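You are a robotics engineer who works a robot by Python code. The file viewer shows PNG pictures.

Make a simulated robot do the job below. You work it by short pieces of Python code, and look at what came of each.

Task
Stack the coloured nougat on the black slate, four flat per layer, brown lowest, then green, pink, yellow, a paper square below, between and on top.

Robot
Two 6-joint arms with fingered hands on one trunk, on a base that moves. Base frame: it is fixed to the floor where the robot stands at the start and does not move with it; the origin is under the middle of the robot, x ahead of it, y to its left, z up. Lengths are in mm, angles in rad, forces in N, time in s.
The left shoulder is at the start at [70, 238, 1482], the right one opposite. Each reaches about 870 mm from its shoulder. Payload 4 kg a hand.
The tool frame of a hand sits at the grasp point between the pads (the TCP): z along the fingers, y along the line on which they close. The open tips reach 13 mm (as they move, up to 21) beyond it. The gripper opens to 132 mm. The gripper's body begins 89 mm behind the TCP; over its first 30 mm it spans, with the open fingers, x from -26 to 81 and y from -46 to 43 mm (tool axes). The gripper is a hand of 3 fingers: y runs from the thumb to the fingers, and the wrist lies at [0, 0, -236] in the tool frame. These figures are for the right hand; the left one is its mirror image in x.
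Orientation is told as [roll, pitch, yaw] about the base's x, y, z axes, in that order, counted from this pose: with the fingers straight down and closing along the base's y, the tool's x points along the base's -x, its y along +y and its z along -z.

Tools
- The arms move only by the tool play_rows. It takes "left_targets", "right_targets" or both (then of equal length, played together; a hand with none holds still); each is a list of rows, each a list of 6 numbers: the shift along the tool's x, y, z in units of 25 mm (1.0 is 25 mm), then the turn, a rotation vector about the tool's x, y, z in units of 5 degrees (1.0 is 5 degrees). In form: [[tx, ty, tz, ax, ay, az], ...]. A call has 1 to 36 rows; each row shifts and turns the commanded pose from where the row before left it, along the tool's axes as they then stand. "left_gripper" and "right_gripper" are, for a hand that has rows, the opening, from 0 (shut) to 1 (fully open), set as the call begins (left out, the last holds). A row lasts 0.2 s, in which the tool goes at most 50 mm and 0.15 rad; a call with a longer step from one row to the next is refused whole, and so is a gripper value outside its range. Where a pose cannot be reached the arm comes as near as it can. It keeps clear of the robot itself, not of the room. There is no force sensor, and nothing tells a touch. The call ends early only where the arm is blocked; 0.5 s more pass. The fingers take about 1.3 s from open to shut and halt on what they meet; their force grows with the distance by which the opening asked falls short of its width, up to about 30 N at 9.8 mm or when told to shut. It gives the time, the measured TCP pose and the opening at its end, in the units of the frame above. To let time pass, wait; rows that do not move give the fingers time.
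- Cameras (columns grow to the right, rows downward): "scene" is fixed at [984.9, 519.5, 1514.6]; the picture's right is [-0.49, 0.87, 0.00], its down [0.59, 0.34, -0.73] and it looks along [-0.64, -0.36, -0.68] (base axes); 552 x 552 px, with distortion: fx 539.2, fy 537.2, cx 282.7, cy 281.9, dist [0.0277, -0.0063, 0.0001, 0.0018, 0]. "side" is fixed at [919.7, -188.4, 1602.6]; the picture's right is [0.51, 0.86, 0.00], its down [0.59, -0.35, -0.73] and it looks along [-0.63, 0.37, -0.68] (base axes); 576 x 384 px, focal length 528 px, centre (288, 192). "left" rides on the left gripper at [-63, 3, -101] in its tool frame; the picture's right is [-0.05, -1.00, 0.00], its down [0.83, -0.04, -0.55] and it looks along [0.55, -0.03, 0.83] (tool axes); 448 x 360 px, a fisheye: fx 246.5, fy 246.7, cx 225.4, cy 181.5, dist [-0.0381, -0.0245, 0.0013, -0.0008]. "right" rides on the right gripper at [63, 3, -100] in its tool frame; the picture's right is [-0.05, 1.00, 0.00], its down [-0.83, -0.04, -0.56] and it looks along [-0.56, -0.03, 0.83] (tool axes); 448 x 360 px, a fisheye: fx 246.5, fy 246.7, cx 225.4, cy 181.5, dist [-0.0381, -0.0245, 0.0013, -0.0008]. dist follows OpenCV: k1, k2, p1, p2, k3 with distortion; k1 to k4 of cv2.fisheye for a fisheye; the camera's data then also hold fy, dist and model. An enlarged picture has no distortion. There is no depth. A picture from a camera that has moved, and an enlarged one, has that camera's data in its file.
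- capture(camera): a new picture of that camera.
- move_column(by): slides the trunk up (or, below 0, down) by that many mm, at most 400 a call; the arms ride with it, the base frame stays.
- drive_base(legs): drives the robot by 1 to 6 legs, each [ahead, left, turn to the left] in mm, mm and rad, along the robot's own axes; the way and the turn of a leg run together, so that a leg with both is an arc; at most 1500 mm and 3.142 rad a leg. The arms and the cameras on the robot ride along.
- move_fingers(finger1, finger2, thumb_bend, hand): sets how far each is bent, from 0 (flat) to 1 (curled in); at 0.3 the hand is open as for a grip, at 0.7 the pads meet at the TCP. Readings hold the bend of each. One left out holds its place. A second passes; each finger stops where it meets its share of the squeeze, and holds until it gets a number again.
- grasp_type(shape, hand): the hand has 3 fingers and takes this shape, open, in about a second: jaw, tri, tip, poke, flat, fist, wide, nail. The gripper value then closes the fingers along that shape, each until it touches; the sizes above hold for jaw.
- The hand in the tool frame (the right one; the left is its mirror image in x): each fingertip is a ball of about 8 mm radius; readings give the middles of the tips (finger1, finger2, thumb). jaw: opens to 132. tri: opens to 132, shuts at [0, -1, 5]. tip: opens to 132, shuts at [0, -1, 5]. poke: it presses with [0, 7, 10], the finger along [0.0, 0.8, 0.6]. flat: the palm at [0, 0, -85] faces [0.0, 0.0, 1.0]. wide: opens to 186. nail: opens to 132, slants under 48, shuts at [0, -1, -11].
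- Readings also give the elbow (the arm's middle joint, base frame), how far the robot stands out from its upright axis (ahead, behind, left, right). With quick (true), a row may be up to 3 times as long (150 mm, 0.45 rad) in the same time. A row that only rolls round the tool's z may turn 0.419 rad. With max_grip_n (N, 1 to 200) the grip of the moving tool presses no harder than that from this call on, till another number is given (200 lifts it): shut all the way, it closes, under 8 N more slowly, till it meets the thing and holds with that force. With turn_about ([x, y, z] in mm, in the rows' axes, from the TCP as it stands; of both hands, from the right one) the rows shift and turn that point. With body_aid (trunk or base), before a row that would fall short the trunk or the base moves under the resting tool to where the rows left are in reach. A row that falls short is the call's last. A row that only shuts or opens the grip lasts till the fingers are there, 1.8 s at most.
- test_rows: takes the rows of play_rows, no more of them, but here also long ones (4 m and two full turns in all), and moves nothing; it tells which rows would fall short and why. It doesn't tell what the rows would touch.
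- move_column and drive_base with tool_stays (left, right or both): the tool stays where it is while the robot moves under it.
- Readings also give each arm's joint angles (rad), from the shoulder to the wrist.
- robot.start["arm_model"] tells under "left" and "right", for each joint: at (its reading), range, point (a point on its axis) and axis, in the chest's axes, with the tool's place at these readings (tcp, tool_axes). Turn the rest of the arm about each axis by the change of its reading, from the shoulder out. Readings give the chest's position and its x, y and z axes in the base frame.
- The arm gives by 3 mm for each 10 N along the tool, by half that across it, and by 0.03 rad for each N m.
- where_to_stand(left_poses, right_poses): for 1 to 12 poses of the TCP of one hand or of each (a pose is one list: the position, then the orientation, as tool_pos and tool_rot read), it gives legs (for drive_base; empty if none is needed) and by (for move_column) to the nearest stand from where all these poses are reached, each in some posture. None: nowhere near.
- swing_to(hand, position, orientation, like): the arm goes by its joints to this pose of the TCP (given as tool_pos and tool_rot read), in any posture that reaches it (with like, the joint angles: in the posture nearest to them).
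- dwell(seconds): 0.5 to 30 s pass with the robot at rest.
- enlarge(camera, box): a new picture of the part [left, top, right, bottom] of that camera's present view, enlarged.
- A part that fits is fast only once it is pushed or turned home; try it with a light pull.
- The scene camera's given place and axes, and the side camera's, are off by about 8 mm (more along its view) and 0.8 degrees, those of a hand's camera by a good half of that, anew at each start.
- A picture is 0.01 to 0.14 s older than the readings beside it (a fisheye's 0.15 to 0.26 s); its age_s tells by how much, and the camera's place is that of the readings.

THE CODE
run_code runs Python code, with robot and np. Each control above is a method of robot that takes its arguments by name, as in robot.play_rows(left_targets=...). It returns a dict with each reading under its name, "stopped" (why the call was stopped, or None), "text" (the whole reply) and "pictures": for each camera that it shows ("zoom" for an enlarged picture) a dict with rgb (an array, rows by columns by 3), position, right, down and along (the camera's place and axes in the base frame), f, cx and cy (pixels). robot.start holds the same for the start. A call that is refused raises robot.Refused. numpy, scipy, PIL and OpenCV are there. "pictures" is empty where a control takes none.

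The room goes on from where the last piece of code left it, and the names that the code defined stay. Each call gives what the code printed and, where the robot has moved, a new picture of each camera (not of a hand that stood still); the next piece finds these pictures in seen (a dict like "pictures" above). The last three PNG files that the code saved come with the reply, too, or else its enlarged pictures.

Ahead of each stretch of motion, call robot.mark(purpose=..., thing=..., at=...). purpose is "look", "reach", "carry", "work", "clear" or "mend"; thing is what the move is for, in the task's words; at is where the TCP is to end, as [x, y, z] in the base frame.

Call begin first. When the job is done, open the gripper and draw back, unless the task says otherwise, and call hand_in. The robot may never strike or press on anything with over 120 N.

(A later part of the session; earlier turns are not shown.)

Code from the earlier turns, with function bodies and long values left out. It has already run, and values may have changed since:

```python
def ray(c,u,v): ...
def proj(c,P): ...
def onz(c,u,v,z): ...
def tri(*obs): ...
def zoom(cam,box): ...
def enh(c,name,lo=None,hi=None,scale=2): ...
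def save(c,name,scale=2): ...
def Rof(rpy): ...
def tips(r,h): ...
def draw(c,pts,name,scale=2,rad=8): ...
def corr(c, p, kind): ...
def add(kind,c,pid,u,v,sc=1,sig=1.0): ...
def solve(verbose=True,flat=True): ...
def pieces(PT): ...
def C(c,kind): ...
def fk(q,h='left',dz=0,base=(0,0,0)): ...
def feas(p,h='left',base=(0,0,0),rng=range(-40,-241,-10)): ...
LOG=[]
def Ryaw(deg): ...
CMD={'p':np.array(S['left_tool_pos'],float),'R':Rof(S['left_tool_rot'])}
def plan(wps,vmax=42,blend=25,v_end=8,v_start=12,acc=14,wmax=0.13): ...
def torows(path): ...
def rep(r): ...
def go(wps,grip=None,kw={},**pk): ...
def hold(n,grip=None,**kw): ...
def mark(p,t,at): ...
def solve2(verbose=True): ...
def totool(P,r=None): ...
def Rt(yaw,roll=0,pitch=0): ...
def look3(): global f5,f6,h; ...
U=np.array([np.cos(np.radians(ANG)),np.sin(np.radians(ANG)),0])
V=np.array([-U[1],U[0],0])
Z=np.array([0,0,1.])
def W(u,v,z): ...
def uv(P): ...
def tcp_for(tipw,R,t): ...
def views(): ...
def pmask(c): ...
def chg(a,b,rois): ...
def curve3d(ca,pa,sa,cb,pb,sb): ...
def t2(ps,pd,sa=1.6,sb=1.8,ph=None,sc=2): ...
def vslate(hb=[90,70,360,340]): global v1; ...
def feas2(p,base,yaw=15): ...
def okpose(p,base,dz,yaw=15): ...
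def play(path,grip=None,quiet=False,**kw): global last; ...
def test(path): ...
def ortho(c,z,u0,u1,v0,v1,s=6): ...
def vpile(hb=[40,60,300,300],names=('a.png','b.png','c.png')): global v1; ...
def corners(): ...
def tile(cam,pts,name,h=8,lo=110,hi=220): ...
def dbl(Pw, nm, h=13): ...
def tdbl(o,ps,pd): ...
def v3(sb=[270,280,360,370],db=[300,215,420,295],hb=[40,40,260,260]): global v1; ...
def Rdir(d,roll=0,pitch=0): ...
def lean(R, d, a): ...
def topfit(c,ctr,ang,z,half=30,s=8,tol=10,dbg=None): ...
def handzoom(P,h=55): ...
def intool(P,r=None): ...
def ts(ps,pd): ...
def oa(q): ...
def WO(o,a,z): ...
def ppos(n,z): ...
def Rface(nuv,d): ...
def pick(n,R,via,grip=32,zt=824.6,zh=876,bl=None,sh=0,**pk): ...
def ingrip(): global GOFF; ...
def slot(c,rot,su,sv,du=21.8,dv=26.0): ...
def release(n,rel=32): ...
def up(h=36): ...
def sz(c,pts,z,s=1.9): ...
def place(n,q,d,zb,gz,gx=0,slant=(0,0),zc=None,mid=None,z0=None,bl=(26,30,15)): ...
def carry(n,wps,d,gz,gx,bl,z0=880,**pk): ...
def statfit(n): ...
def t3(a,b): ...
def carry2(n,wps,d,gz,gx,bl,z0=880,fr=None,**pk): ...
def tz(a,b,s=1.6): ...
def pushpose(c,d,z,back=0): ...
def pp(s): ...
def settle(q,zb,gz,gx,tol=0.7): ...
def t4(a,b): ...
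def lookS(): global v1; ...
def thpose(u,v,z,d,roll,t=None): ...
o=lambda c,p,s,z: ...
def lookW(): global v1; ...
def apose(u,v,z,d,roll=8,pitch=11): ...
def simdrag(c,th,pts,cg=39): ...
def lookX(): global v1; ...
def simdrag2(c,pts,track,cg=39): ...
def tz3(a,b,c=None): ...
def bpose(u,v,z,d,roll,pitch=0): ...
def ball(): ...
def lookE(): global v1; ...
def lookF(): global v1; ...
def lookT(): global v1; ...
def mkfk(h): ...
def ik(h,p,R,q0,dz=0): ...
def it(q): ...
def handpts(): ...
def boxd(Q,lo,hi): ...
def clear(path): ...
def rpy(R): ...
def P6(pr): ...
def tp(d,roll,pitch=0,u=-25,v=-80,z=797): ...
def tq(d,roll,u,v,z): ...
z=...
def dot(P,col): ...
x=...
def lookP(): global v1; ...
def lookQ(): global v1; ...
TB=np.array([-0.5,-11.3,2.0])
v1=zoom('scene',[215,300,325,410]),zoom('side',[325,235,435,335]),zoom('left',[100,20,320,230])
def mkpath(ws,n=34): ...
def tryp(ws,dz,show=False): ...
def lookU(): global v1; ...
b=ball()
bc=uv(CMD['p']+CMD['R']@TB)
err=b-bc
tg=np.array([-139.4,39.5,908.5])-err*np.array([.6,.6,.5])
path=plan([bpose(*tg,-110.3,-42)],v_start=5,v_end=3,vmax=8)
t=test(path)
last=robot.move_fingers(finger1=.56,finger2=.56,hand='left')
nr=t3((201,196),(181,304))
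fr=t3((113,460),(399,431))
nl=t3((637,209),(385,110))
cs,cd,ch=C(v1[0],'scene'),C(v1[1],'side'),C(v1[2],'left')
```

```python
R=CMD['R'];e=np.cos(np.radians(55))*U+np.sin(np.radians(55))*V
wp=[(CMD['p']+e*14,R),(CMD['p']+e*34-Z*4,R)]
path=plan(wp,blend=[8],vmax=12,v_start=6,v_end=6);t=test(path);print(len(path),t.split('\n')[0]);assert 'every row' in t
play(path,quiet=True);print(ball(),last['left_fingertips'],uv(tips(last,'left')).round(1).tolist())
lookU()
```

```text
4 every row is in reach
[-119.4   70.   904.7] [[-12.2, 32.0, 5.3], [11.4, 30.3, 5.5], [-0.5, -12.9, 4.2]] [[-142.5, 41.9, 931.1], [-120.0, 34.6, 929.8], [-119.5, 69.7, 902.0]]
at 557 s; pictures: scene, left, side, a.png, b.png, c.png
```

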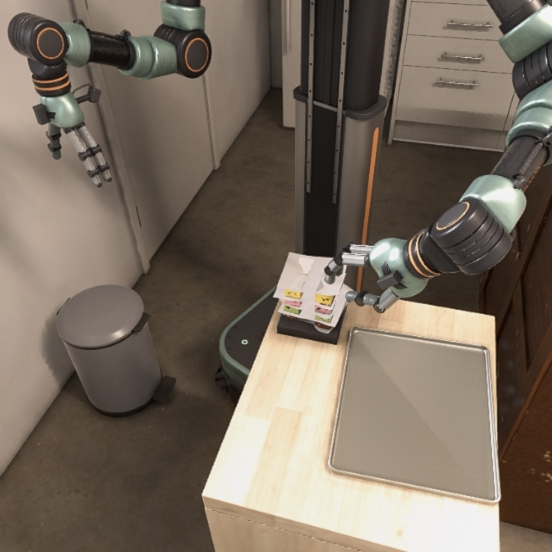

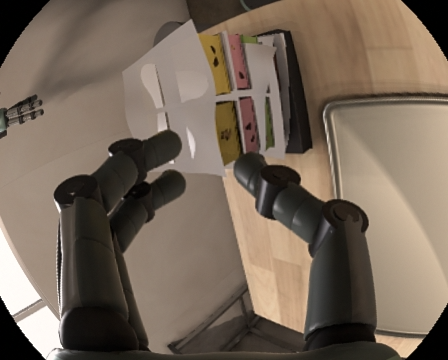

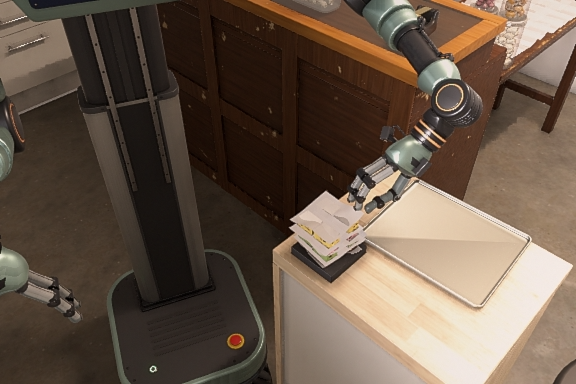

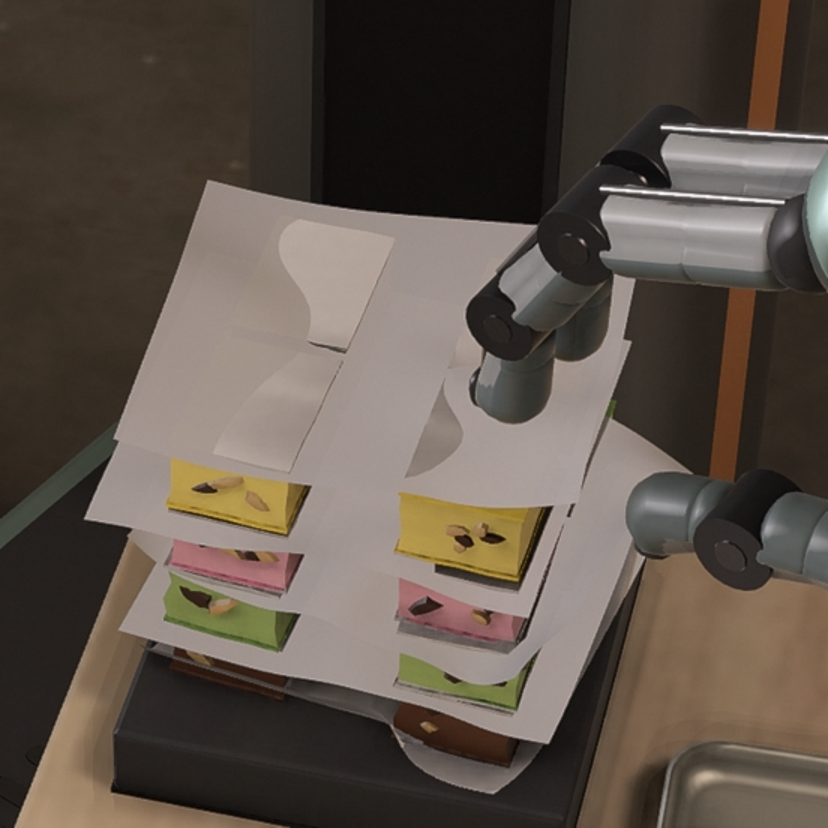

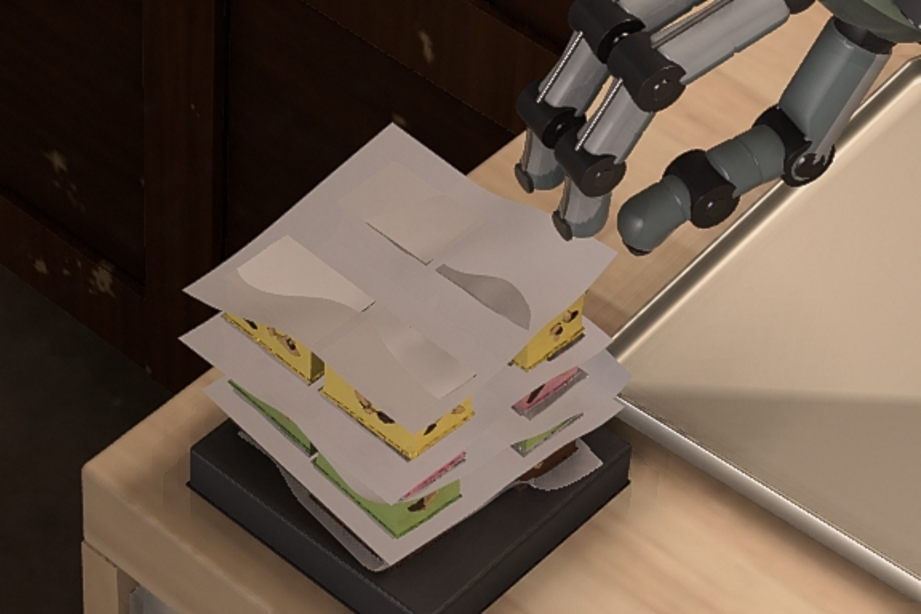

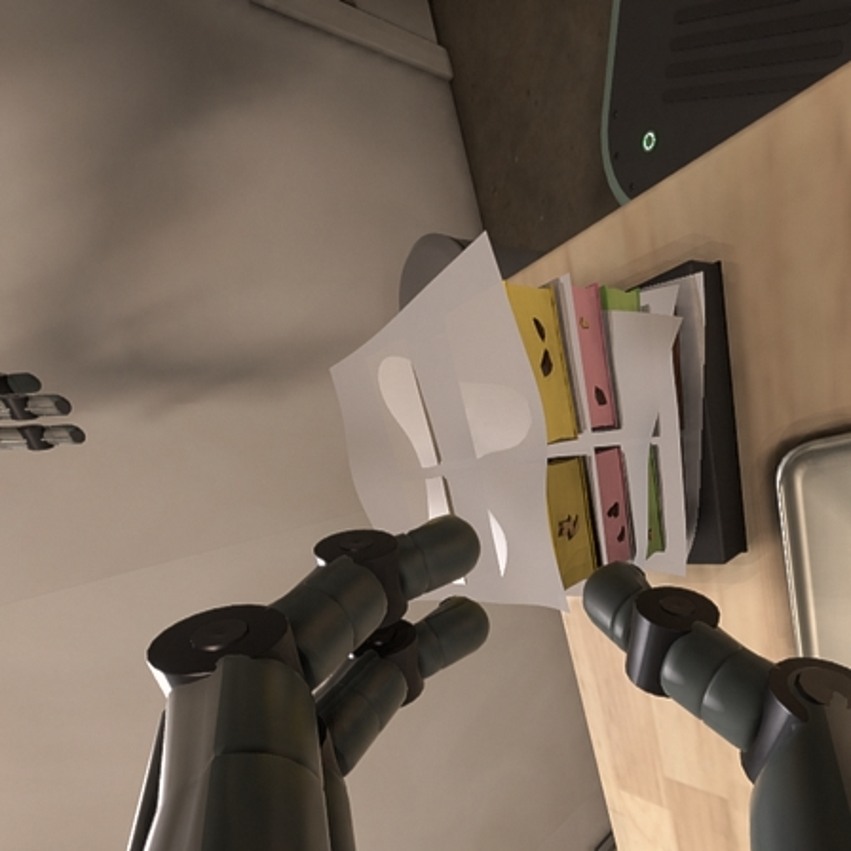

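```python
nr=t3((208,181),(182,290));fl=t3((577,503),(616,253));nl=t2(None,(392,123),1.5,1.6,(486,231),1.9)
cs=C(v1[0],'scene');print(o(cs,(115,438),1.5,900),o(cs,(115,438),1.5,904))
a=zoom('side',[310,225,360,265]);save(a,'a.png',1.6)
b=zoom('left',[200,60,320,170]);save(b,'b.png',2)
c=zoom('scene',[272,285,342,345]);save(c,'c.png',1.6)
```

```text
[-206.   -54.7  899.3] [np.float64(0.2), np.float64(0.2)]
[-117.1   49.3  904.4] [np.float64(0.1), np.float64(0.1)]
[-207.8   48.3  898.7] [np.float64(2.5), np.float64(2.5)]
[-116.3, -51.6, 900.0] [-112.2, -50.4, 904.0]
at 557 s; pictures: a.png, b.png, c.png
```

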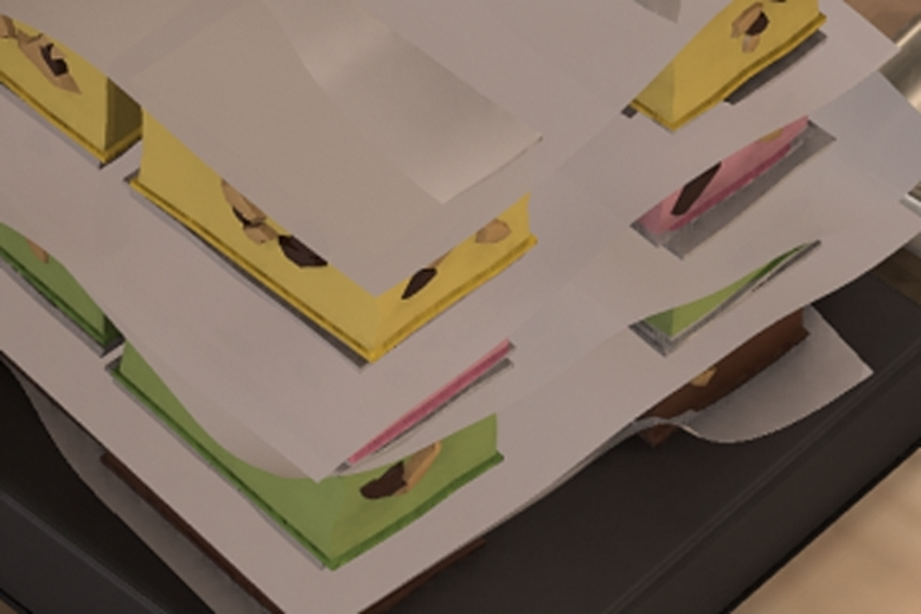

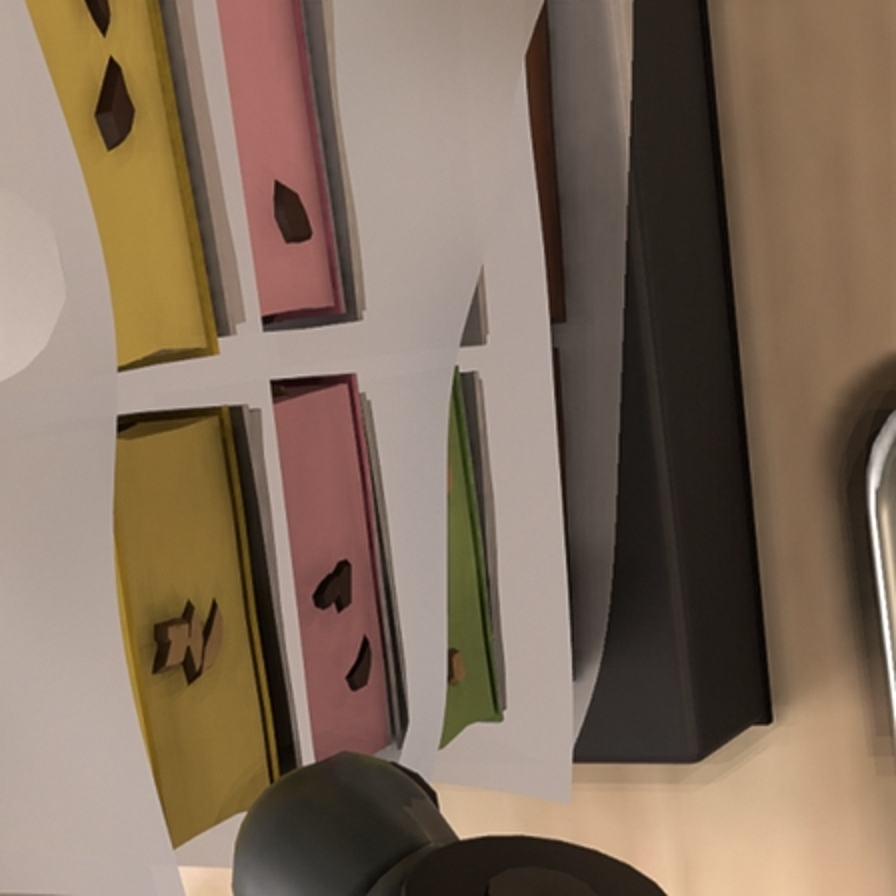

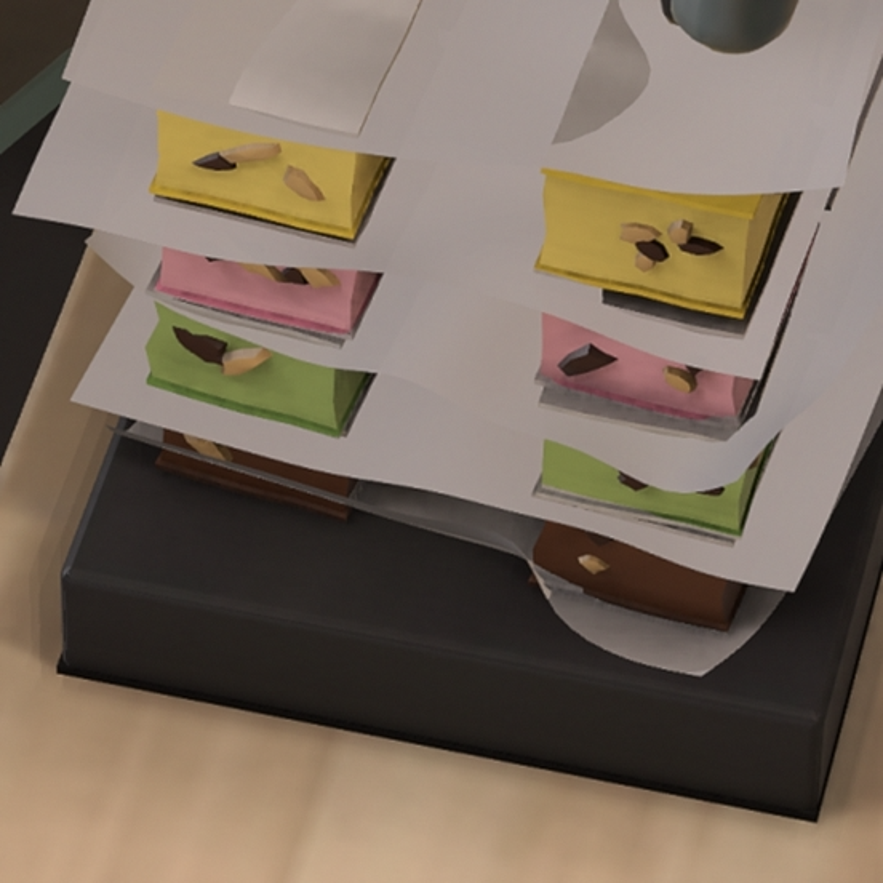

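```python
a=zoom('scene',[278,312,322,336]);enh(a,'a.png',lo=20,hi=150,scale=1.9)
b=zoom('side',[290,238,362,278]);enh(b,'b.png',lo=20,hi=160,scale=1.9)
c=zoom('left',[255,25,315,160]);enh(c,'c.png',lo=10,hi=160,scale=2.2)
```

```text
at 557 s; pictures: a.png, b.png, c.png
```

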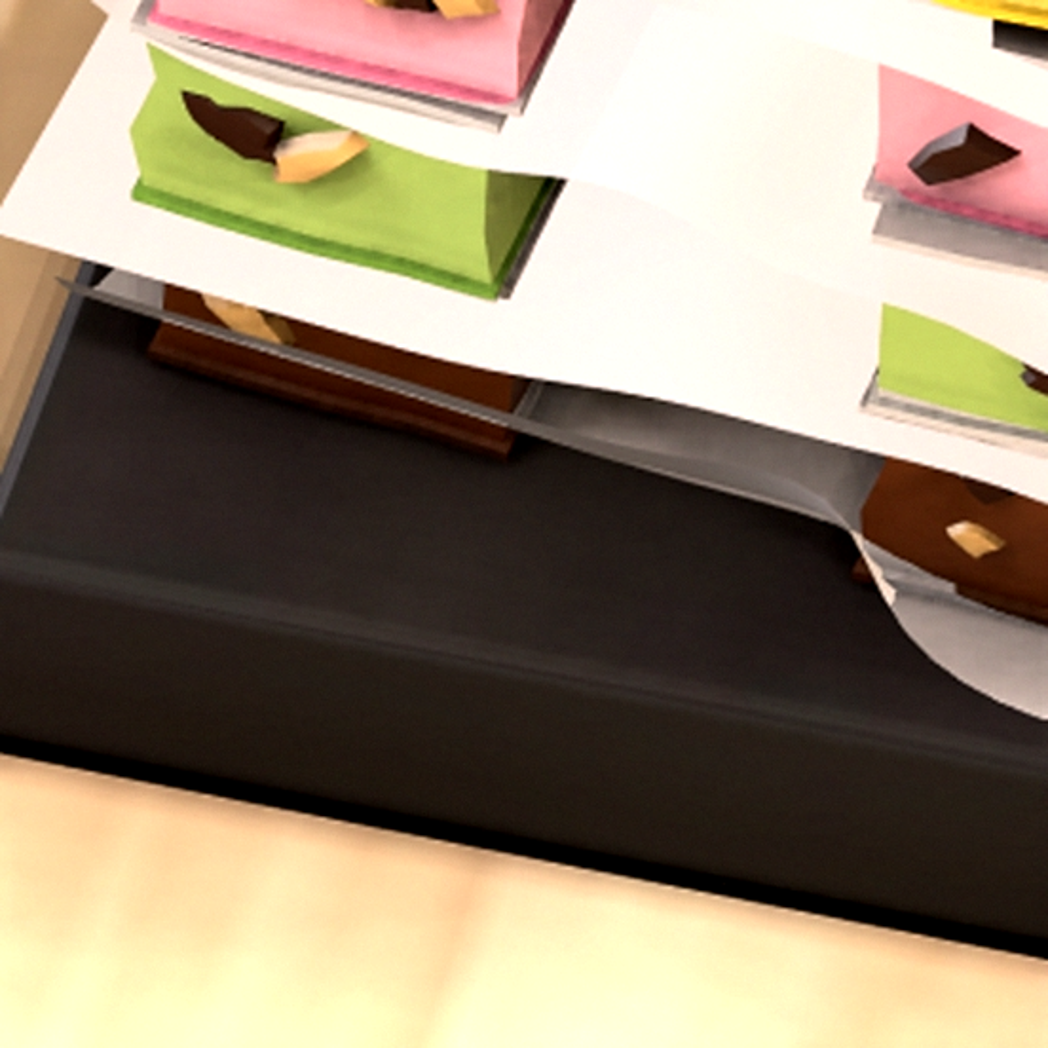

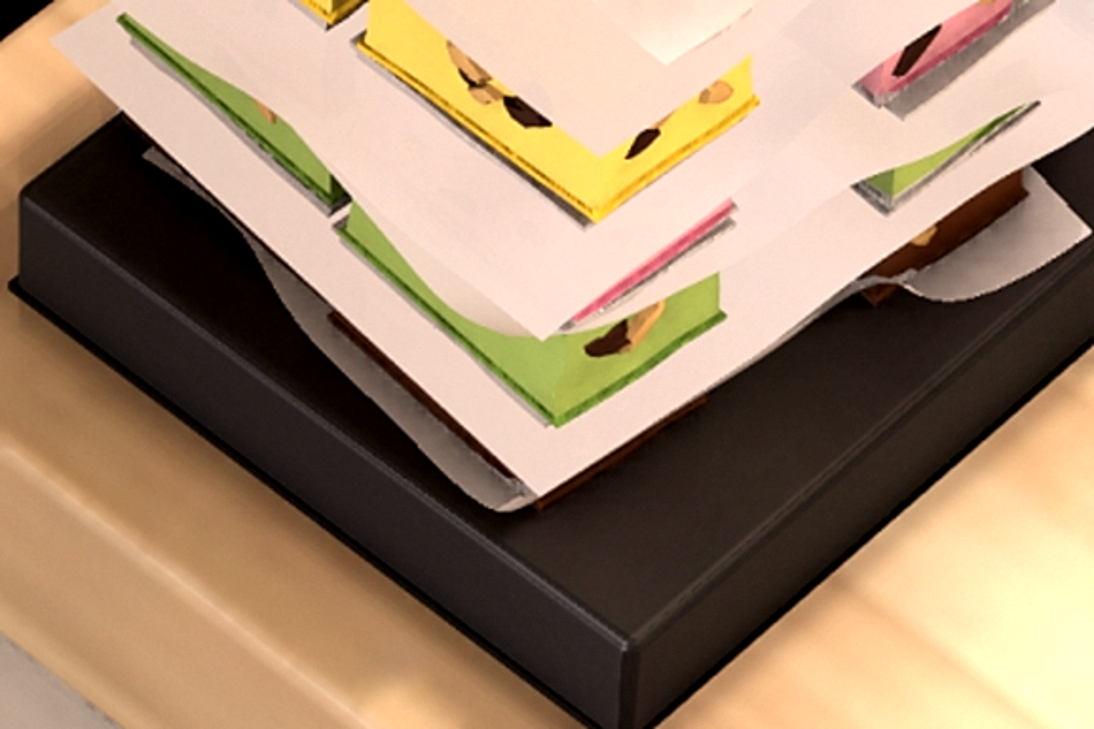

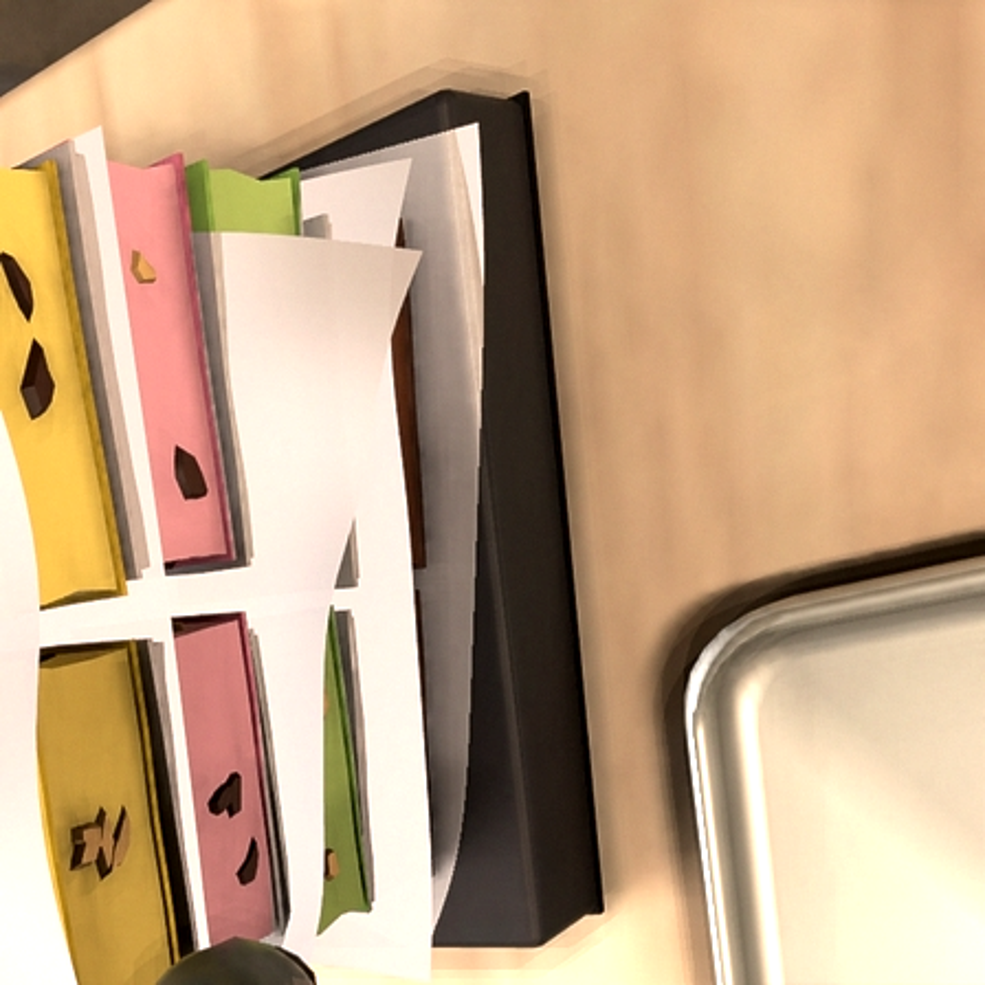

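```python
wp=[(W(-108,100,945),Rdir(-108,-36)),(W(-85,160,990),Rdir(-104,-20))]
path=plan(wp,blend=[25],v_start=10,v_end=8);t=test(path);print(len(path),t.split('\n')[0]);assert 'every row' in t
mark('clear','paper square',wp[-1][0])
play(path,grip=132,quiet=True,max_grip_n=200)
last=robot.dwell(seconds=2.0)
print(uv(last['left_tool_pos']),last['left_gripper_width'])
v1=zoom('scene',[262,238,372,348]),zoom('side',[275,180,395,285]),None
save(v1[0],'a.png',1.5);save(v1[1],'b.png',1.6)
Q=C(seen['left'],'left') if False else None
z=robot.capture(camera='left')['pictures']['left'];cc=C(z,'left');x,y=proj(cc,W(-160,0,860))[0];print(x,y)
x=int(np.clip(x,55,393));y=int(np.clip(y,55,305));save(zoom('left',[x-55,y-55,x+55,y+55]),'c.png',2.2)
```

```text
6 left hand would fall short: row 5, 6 (row 5: the arm can't take that pose from this posture; short by 15.0 mm and 0.052 rad; the last pose is in reach with the trunk moved by 50.0 mm; with body_aid the robot looks for a place from which the rows are in reach)
Traceback (most recent call last):
  File "code365", line 2, in <module>
    path=plan(wp,blend=[25],v_start=10,v_end=8);t=test(path);print(len(path),t.split('\n')[0]);assert 'every row' in t
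                                                                                                      ^^^^^^^^^^^^^^^^
AssertionError
at 557 s; pictures: scene, side
```

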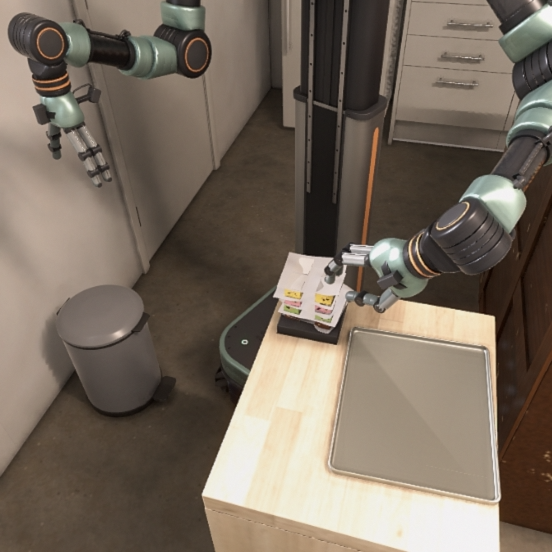

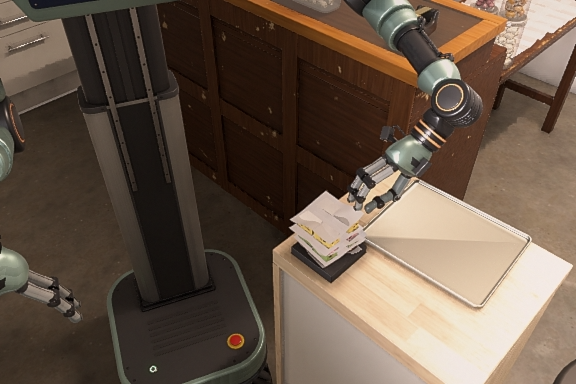

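```python
wp=[(W(-98,92,935),Rdir(-110,-38)),(W(-10,150,945),Rdir(-112,-22))]
path=plan(wp,blend=[25],v_start=10,v_end=8);t=test(path);print(len(path),t.split('\n')[0]);assert 'every row' in t
mark('clear','paper square',wp[-1][0])
play(path,grip=132,quiet=True,max_grip_n=200)
last=robot.dwell(seconds=2.0)
print(uv(last['left_tool_pos']),last['left_gripper_width'],uv(tips(last,'left')).round().tolist())
v1=zoom('scene',[262,238,372,348]),zoom('side',[275,180,395,285]),None
save(v1[0],'a.png',1.5);save(v1[1],'b.png',1.6)
z=robot.capture(camera='left')['pictures']['left'];cc=C(z,'left');x,y=proj(cc,W(-160,0,860))[0];print(x,y)
x=int(np.clip(x,55,393));y=int(np.clip(y,55,305));save(zoom('left',[x-55,y-55,x+55,y+55]),'c.png',2.2)
```

```text
7 every row is in reach
[ -8.7 151.  942.7] 130.5 [[-46.0, 90.0, 966.0], [-25.0, 82.0, 966.0], [17.0, 214.0, 911.0]]
90.20092970221822 31.959984567777582
at 561 s; pictures: scene, left, side, a.png, b.png, c.png
```

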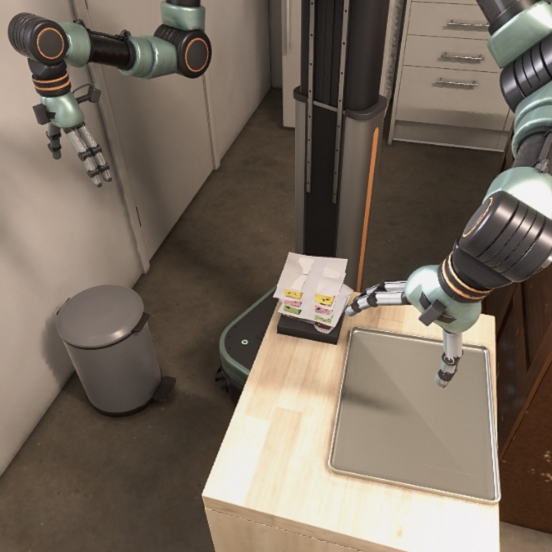

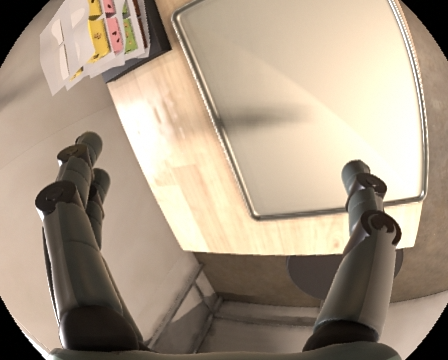

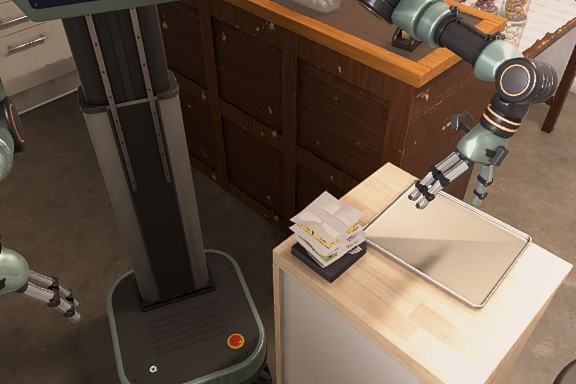

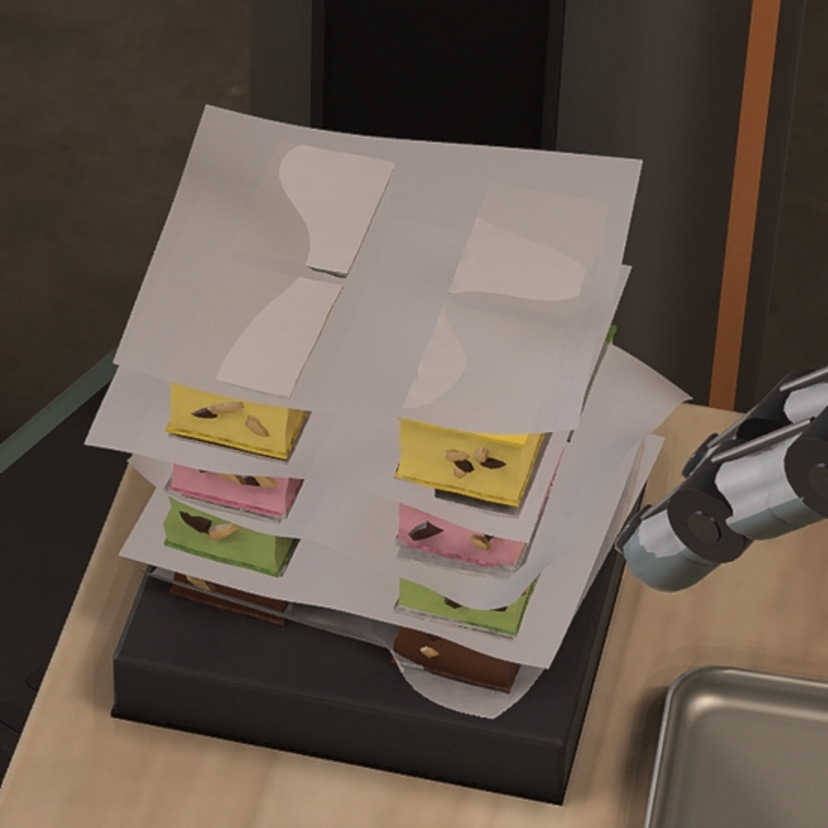

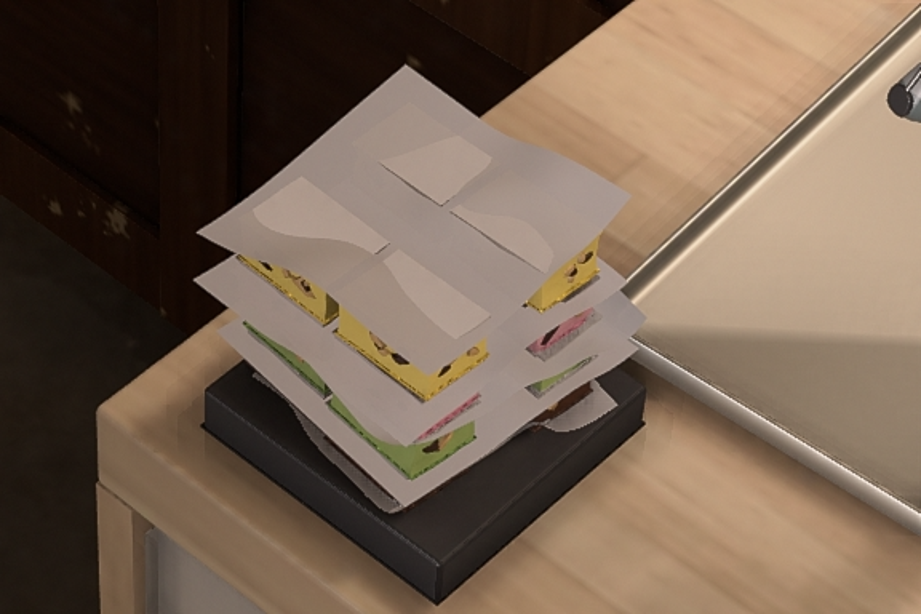

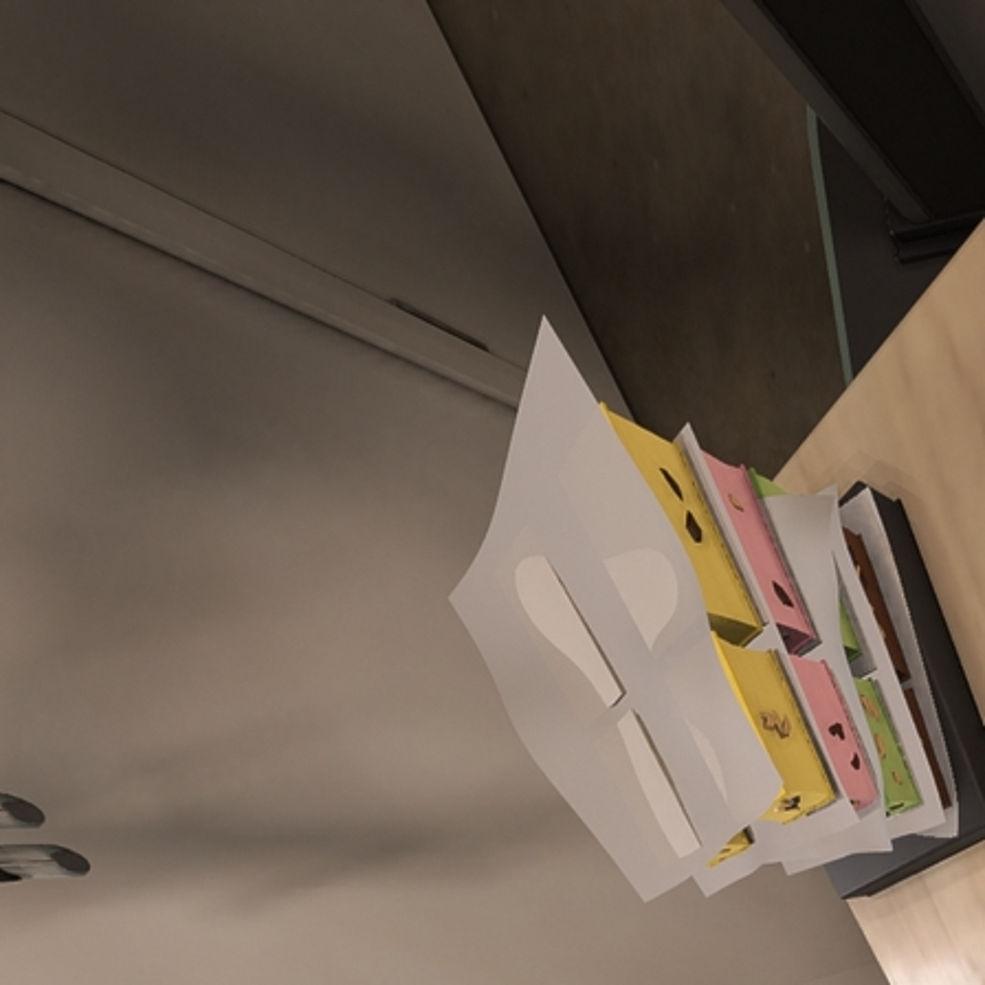

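Request:
hand_in()

```text
Handed in.
```

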